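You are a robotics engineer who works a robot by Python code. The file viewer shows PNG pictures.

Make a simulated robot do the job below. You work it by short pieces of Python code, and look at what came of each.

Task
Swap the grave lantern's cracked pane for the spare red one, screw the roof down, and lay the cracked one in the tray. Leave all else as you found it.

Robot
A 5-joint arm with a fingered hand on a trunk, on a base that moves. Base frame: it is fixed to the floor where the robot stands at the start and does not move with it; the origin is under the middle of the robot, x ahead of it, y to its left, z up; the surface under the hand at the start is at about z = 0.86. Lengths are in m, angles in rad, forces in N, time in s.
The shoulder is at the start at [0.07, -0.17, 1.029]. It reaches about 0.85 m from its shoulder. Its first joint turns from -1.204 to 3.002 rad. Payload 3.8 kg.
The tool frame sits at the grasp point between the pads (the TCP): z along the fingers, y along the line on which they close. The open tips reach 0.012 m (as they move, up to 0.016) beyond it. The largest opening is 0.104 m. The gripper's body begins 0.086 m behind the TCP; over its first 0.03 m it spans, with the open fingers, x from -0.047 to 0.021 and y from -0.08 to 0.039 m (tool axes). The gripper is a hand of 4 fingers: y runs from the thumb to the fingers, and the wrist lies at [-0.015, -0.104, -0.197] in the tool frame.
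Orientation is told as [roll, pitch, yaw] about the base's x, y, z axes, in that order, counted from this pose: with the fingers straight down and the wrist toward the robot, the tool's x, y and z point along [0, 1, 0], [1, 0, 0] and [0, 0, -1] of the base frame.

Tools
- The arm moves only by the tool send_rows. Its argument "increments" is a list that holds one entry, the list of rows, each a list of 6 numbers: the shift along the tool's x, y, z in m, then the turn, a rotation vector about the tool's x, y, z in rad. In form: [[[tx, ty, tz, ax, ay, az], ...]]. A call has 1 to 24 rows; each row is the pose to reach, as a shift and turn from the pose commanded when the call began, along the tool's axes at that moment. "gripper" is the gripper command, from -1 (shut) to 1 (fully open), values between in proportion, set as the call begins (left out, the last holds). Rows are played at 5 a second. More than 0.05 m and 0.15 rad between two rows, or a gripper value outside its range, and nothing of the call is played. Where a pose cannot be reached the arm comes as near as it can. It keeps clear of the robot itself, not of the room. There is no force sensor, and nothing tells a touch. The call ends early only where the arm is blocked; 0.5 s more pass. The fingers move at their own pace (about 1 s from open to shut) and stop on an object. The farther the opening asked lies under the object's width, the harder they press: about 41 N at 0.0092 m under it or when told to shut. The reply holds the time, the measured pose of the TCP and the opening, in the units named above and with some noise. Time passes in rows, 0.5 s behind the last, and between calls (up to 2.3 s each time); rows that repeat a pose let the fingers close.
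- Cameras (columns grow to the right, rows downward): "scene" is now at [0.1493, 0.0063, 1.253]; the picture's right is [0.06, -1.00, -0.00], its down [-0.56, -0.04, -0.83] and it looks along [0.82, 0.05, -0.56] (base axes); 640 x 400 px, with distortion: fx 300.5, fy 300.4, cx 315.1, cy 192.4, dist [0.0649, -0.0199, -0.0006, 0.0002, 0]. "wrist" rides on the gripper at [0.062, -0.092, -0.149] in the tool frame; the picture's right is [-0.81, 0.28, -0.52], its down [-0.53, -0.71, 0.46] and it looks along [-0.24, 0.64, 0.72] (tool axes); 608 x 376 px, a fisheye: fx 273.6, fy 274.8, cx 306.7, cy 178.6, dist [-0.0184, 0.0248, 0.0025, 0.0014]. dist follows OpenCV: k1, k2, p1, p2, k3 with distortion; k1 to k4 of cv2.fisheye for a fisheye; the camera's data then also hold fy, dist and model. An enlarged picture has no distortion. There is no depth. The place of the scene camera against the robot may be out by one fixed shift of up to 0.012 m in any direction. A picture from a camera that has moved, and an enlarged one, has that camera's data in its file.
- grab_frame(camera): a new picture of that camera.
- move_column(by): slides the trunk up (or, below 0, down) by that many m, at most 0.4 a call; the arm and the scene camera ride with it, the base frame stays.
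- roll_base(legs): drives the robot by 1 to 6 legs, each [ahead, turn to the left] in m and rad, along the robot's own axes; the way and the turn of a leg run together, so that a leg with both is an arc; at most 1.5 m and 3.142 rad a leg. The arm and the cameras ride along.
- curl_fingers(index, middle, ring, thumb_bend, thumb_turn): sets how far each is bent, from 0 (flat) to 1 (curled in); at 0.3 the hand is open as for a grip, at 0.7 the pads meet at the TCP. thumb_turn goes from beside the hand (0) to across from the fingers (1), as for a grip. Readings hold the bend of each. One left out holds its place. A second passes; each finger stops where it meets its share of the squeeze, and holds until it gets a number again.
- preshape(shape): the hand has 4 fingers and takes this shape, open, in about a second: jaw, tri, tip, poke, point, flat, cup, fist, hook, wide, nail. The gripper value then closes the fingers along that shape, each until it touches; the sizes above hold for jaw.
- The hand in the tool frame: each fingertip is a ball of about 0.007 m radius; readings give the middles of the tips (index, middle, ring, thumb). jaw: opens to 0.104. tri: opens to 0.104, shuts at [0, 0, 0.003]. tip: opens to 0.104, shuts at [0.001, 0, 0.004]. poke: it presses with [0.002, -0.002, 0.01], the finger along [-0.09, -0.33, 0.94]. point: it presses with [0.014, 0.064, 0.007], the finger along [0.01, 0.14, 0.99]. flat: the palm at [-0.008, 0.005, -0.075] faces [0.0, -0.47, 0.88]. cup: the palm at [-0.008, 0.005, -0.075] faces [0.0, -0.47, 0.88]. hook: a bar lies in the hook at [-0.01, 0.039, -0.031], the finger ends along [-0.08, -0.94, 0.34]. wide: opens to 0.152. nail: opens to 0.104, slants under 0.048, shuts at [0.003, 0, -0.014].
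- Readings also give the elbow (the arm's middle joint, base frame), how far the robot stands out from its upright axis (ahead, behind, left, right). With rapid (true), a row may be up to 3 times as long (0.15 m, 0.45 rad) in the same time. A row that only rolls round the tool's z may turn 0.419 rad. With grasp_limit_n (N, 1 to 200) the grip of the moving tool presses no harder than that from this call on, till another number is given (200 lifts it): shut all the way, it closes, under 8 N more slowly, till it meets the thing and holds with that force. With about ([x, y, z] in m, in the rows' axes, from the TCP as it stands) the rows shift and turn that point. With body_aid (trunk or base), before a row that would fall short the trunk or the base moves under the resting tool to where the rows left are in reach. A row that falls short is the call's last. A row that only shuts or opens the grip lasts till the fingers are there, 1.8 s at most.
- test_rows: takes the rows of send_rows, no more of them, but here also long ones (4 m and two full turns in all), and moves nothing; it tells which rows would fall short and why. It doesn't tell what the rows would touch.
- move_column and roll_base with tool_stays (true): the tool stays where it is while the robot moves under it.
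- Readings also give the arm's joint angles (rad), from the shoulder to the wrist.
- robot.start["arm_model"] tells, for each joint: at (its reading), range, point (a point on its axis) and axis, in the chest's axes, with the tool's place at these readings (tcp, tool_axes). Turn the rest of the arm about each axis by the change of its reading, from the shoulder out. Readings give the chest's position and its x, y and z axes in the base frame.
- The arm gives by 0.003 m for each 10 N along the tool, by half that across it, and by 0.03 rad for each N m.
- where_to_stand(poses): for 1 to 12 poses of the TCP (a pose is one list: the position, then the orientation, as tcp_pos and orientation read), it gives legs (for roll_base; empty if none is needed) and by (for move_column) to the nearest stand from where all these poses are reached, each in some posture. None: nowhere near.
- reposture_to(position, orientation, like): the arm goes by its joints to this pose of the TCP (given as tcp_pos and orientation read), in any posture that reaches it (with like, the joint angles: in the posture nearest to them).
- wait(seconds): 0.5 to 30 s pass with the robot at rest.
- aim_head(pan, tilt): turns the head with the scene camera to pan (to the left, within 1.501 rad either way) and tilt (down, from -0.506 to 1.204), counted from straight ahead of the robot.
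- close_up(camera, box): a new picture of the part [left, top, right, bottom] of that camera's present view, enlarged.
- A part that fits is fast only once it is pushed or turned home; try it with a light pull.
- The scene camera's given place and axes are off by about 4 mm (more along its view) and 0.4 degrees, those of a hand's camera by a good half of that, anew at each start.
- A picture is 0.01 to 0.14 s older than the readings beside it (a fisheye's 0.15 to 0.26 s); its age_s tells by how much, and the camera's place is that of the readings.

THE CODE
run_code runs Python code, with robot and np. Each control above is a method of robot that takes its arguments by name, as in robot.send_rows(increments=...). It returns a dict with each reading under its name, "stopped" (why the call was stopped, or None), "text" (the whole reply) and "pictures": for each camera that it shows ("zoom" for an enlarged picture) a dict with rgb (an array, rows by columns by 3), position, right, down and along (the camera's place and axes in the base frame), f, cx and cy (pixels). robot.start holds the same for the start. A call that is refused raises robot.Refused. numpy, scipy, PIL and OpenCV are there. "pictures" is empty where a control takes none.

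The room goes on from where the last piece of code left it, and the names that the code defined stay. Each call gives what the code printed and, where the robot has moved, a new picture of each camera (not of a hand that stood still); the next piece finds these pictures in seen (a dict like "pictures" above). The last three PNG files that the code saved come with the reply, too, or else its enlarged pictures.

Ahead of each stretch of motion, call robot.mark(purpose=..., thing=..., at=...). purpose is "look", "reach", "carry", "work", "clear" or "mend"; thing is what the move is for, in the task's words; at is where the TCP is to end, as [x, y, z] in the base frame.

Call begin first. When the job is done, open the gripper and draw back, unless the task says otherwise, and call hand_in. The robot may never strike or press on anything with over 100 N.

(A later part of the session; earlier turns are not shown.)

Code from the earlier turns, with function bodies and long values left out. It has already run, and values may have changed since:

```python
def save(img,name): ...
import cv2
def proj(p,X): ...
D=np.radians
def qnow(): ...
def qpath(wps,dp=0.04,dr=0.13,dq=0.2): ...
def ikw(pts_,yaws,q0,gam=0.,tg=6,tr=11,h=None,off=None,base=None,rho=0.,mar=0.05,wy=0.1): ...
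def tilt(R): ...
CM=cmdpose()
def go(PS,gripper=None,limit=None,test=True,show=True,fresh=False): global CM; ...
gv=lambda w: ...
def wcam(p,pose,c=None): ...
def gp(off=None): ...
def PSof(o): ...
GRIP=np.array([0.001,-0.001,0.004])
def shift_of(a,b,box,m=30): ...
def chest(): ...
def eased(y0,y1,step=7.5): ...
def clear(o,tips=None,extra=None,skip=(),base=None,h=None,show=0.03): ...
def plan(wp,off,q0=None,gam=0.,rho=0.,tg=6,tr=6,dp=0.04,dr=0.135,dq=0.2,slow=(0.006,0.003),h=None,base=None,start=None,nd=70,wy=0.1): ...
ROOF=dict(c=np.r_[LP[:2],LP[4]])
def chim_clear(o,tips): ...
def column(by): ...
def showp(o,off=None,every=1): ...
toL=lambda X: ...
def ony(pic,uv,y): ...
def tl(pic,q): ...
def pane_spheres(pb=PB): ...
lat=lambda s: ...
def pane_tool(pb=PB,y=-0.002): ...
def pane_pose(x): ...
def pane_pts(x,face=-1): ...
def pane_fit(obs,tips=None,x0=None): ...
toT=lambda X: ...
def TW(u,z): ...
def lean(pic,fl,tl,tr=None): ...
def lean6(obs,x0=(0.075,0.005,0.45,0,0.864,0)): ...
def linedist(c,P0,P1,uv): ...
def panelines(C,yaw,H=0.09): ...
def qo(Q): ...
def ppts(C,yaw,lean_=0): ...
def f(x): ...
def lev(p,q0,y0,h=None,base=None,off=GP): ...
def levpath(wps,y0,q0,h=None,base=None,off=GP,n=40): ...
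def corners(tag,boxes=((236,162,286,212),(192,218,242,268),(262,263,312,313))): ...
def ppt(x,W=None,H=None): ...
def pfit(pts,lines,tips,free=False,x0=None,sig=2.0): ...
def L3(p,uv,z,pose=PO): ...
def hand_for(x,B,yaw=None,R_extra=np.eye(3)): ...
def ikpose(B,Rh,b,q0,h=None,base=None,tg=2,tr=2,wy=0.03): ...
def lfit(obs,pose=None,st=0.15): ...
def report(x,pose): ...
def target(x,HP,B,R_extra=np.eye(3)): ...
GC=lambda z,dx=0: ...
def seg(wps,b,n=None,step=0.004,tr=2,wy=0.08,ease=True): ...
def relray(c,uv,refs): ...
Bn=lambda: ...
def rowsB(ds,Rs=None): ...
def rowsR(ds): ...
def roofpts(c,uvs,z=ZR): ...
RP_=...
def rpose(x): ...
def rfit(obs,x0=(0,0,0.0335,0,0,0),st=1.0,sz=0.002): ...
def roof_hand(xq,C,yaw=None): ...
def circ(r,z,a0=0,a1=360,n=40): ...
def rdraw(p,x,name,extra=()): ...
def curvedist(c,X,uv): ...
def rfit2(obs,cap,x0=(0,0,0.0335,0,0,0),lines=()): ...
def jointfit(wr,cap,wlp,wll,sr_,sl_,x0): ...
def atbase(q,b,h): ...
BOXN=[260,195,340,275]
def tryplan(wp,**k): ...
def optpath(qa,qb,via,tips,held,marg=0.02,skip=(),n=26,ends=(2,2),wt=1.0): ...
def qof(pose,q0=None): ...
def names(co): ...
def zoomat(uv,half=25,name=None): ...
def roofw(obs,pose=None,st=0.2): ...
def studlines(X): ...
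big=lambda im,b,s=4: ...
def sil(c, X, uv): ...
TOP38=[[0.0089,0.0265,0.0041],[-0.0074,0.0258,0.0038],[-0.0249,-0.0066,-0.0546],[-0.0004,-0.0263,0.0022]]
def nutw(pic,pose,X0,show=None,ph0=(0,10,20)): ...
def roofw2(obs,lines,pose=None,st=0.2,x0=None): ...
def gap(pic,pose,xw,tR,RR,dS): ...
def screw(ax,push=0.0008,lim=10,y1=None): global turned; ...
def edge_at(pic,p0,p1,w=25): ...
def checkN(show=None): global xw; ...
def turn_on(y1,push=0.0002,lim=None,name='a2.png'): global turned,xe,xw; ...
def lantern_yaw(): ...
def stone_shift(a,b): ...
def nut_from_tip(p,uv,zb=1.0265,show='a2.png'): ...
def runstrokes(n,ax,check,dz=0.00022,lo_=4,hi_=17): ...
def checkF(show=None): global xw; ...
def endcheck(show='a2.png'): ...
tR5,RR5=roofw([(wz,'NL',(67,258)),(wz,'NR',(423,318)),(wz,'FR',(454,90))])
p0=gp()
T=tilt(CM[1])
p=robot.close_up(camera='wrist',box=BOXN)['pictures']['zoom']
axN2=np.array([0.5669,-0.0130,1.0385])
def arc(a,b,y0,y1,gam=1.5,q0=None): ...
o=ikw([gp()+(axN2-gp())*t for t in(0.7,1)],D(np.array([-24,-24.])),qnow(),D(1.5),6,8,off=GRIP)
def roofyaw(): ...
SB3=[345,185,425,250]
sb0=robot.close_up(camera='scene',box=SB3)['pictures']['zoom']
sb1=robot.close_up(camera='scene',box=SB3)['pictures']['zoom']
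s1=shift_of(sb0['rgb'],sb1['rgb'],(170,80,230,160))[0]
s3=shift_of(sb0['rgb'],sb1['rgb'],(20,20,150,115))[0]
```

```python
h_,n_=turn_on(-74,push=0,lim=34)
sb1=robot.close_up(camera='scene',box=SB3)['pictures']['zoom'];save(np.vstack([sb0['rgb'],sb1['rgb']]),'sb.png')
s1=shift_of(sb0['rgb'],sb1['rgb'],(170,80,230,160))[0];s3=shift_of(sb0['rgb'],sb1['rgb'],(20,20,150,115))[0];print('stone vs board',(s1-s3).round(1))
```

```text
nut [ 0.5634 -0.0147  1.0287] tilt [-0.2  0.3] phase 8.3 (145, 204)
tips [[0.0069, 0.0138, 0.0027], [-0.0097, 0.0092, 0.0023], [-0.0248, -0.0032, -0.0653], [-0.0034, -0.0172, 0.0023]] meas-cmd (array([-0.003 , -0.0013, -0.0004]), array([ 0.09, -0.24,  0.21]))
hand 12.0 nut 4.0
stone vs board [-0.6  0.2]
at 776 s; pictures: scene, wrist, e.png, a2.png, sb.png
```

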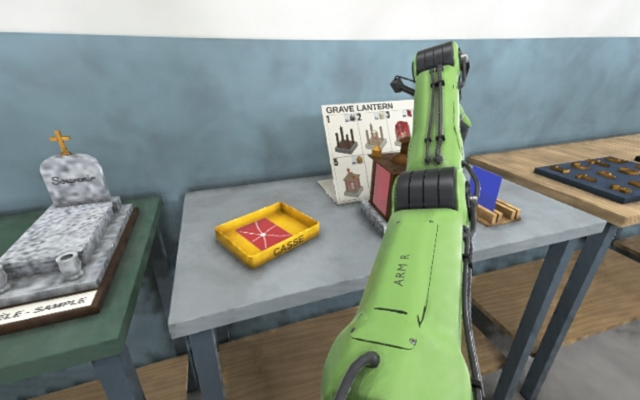

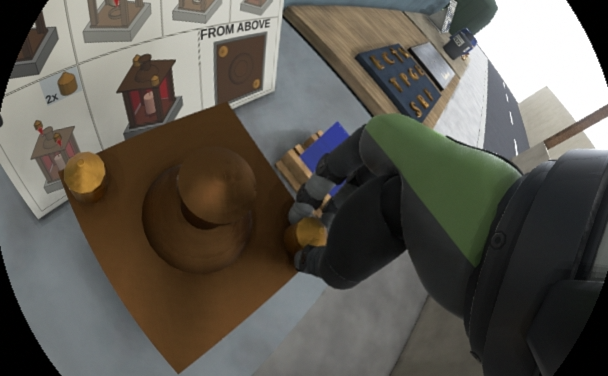

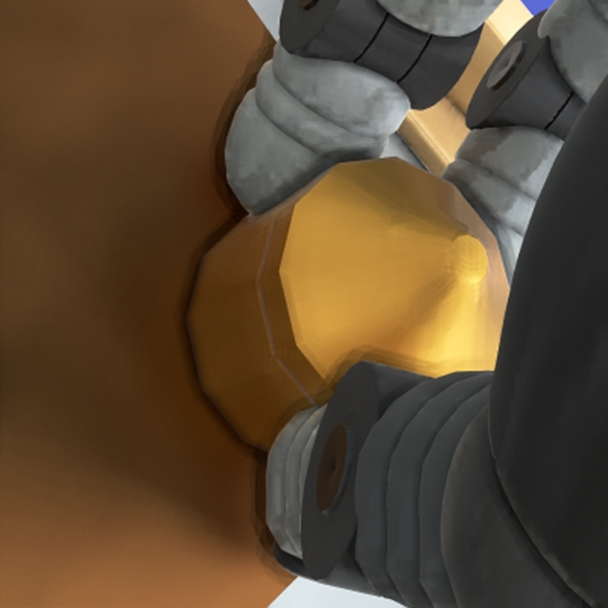

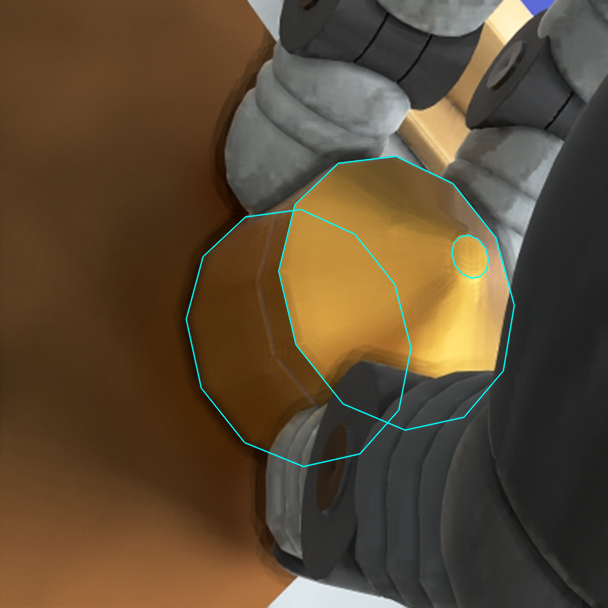

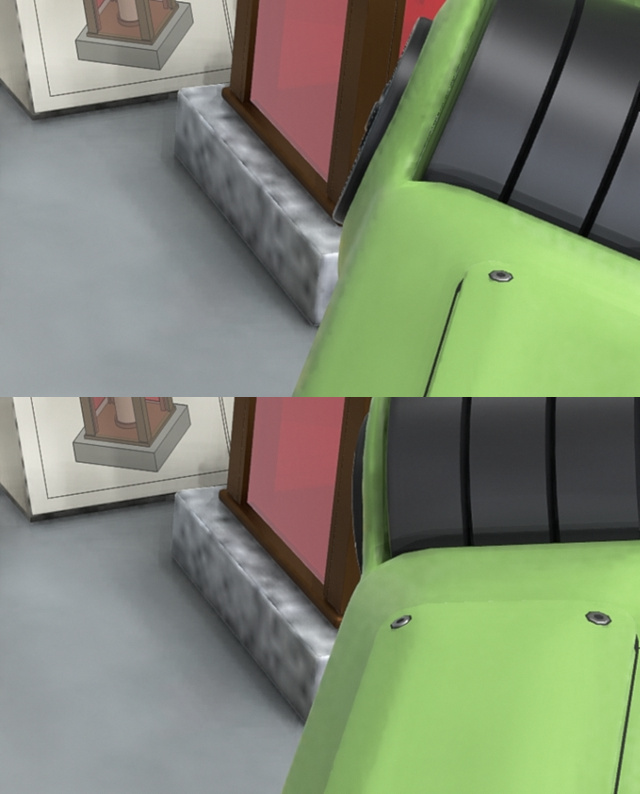

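```python
p0=gp();T=tilt(CM[1]);q0_=qof(CM)
aU=ikw([p0+[0,0,0.036]],[D(-62)],qnow(),D(0),6,6,off=GRIP,wy=0.02)[0];print(tilt(aU['R']).round(1),aU['q'].round(2))
qF=aU['q']+np.array([0.10,0.27,0.16,-0.05,-0.22])
Q=qpath([q0_,aU['q'],aU['q']+(qF-aU['q'])*np.array([0.55,0.35,0.6,0.5,0.45]),qF],dp=0.03,dr=0.12);Q=[q0_+(Q[0]-q0_)*0.35]+list(Q[:-1])+[Q[-2]+(Q[-1]-Q[-2])*t for t in(0.7,1.0)]
o=qo(Q);showp(o,GRIP);clear(o,tips=TOP38,skip=('chimney','studFL','studNR'),show=0.06);print(chim_clear(o,TOP38))
TFULL=[[0.009,0.059,0.003],[-0.009,0.059,0.004],[-0.025,-0.007,-0.055],[0,-0.06,0.002]]
clear(o[4:],tips=TFULL,skip=('chimney','studFL','studNR'),show=0.06);print(chim_clear(o[4:],TFULL))
```

```text
[-62.   -1.8   0.3] [ 1.4   1.74  0.83 -1.77  0.27]
0 [ 0.5677 -0.0128  1.0438] [-71.9   2.7  -0.9] [ 1.3   1.73  0.71 -1.78  0.46] 0.0
1 [ 0.5686 -0.0127  1.0537] [-68.    1.4  -0.4] [ 1.34  1.73  0.75 -1.77  0.39] 0.0
2 [ 0.5671 -0.0129  1.0728] [-62.4  -1.5   0.2] [ 1.4   1.74  0.82 -1.77  0.28] 0.0
3 [ 0.5499 -0.0245  1.0886] [-61.3  -3.6   0.5] [ 1.43  1.77  0.88 -1.78  0.23] 0.0
4 [ 0.5282 -0.0387  1.0981] [-62.   -4.7   0.6] [ 1.45  1.81  0.91 -1.79  0.2 ] 0.0
5 [ 0.5055 -0.0528  1.1052] [-62.8  -5.6   0.4] [ 1.46  1.85  0.94 -1.8   0.16] 0.0
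6 [ 0.482  -0.0665  1.1105] [-63.6  -6.2   0. ] [ 1.48  1.88  0.95 -1.81  0.13] 0.0
7 [ 0.458  -0.0797  1.1146] [-64.7  -6.7  -0.4] [ 1.49  1.93  0.97 -1.81  0.1 ] 0.0
8 [ 0.4335 -0.0921  1.1173] [-65.8  -7.1  -0.9] [ 1.5   1.97  0.98 -1.82  0.08] 0.0
9 [ 0.416  -0.1005  1.1186] [-66.7  -7.2  -1.2] [ 1.5   1.99  0.99 -1.82  0.06] 0.0
10 [ 0.4084 -0.1039  1.119 ] [-67.1  -7.2  -1.4] [ 1.5   2.01  0.99 -1.82  0.05] 0.0
clear {'body': (0.0116, 'finger0', 0), 'roof': (0.0066, 'finger0', 0), 'nutNR': (0.0009, 'finger0', 0)}
[(31, 'thumb'), (36, 'thumb'), (47, 'finger0'), (66, 'finger0'), (92, 'finger0'), (119, 'finger0'), (147, 'finger0'), (173, 'thumb'), (200, 'thumb'), (218, 'thumb'), (226, 'thumb')]
clear {}
[(102, 'thumb'), (126, 'thumb'), (152, 'thumb'), (177, 'thumb'), (202, 'thumb'), (219, 'thumb'), (227, 'thumb')]
at 776 s; pictures: none, as the robot has not moved
```

```python
robot.mark(purpose='clear',thing='brass finial (near right)',at=[0.408,-0.104,1.123])
go([CM,CM]+PSof(o[:4]),gripper=gv(0.046),limit=200,show=False)
go(PSof(o[4:]),gripper=1)
f1=robot.close_up(camera='scene',box=[350,125,446,185])['pictures']['zoom'];save(f1['rgb'],'f1.png')
f2=robot.close_up(camera='scene',box=[200,110,540,322])['pictures']['zoom'];save(cv2.resize(f2['rgb'],None,fx=1.6,fy=1.6,interpolation=cv2.INTER_CUBIC),'f2.png')
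```

```text
t 781.3 tcp [0.4083, -0.1051, 1.1229] ori [ -1.5  -6.9 -67.1] w 0.097 q [ 1.501  2.005  0.986 -1.822  0.054] chest [-0.0585, 0.5223, 1.0416] hd 49.98 stopped None
meas-cmd (array([ 0.0005, -0.0004, -0.0003]), array([ 0.25,  0.26, -0.02])) tilt [-67.1  -6.9  -1.5]
at 782 s; pictures: scene, wrist, f1.png, f2.png
```

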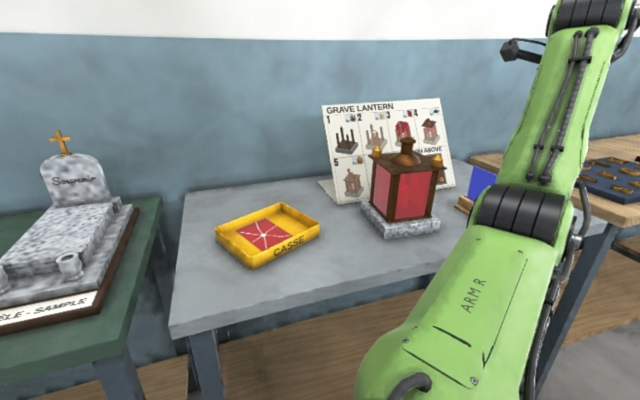

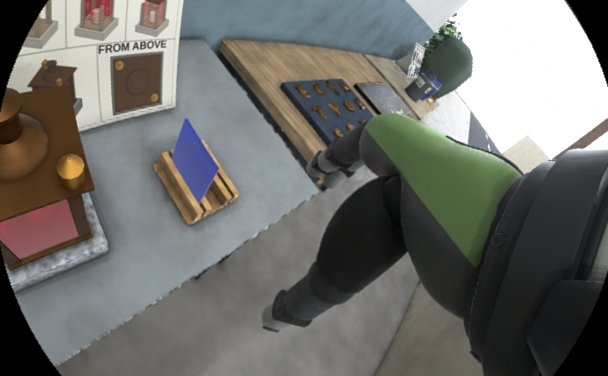

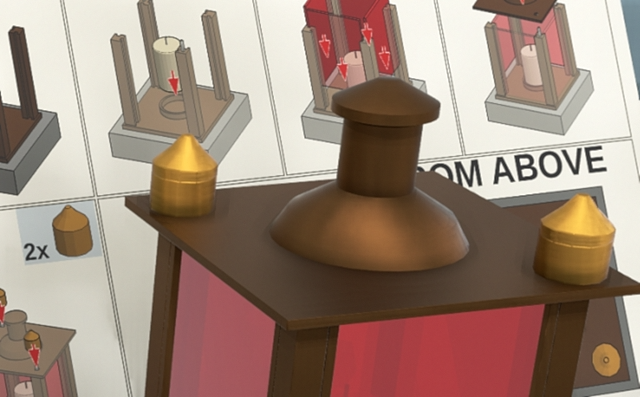

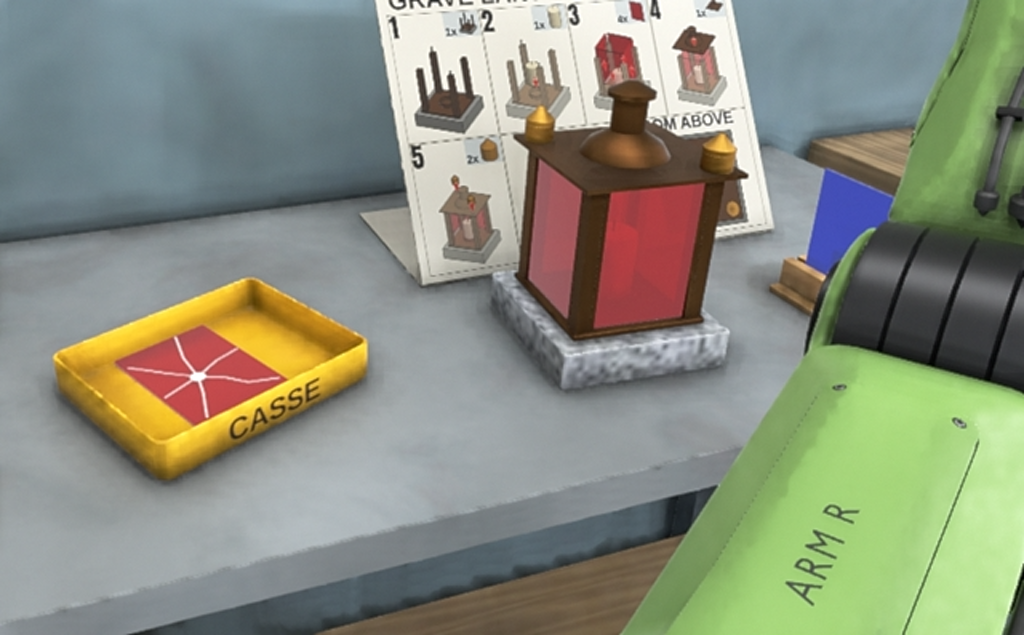

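Request:
hand_in()

```text
Handed in.
```

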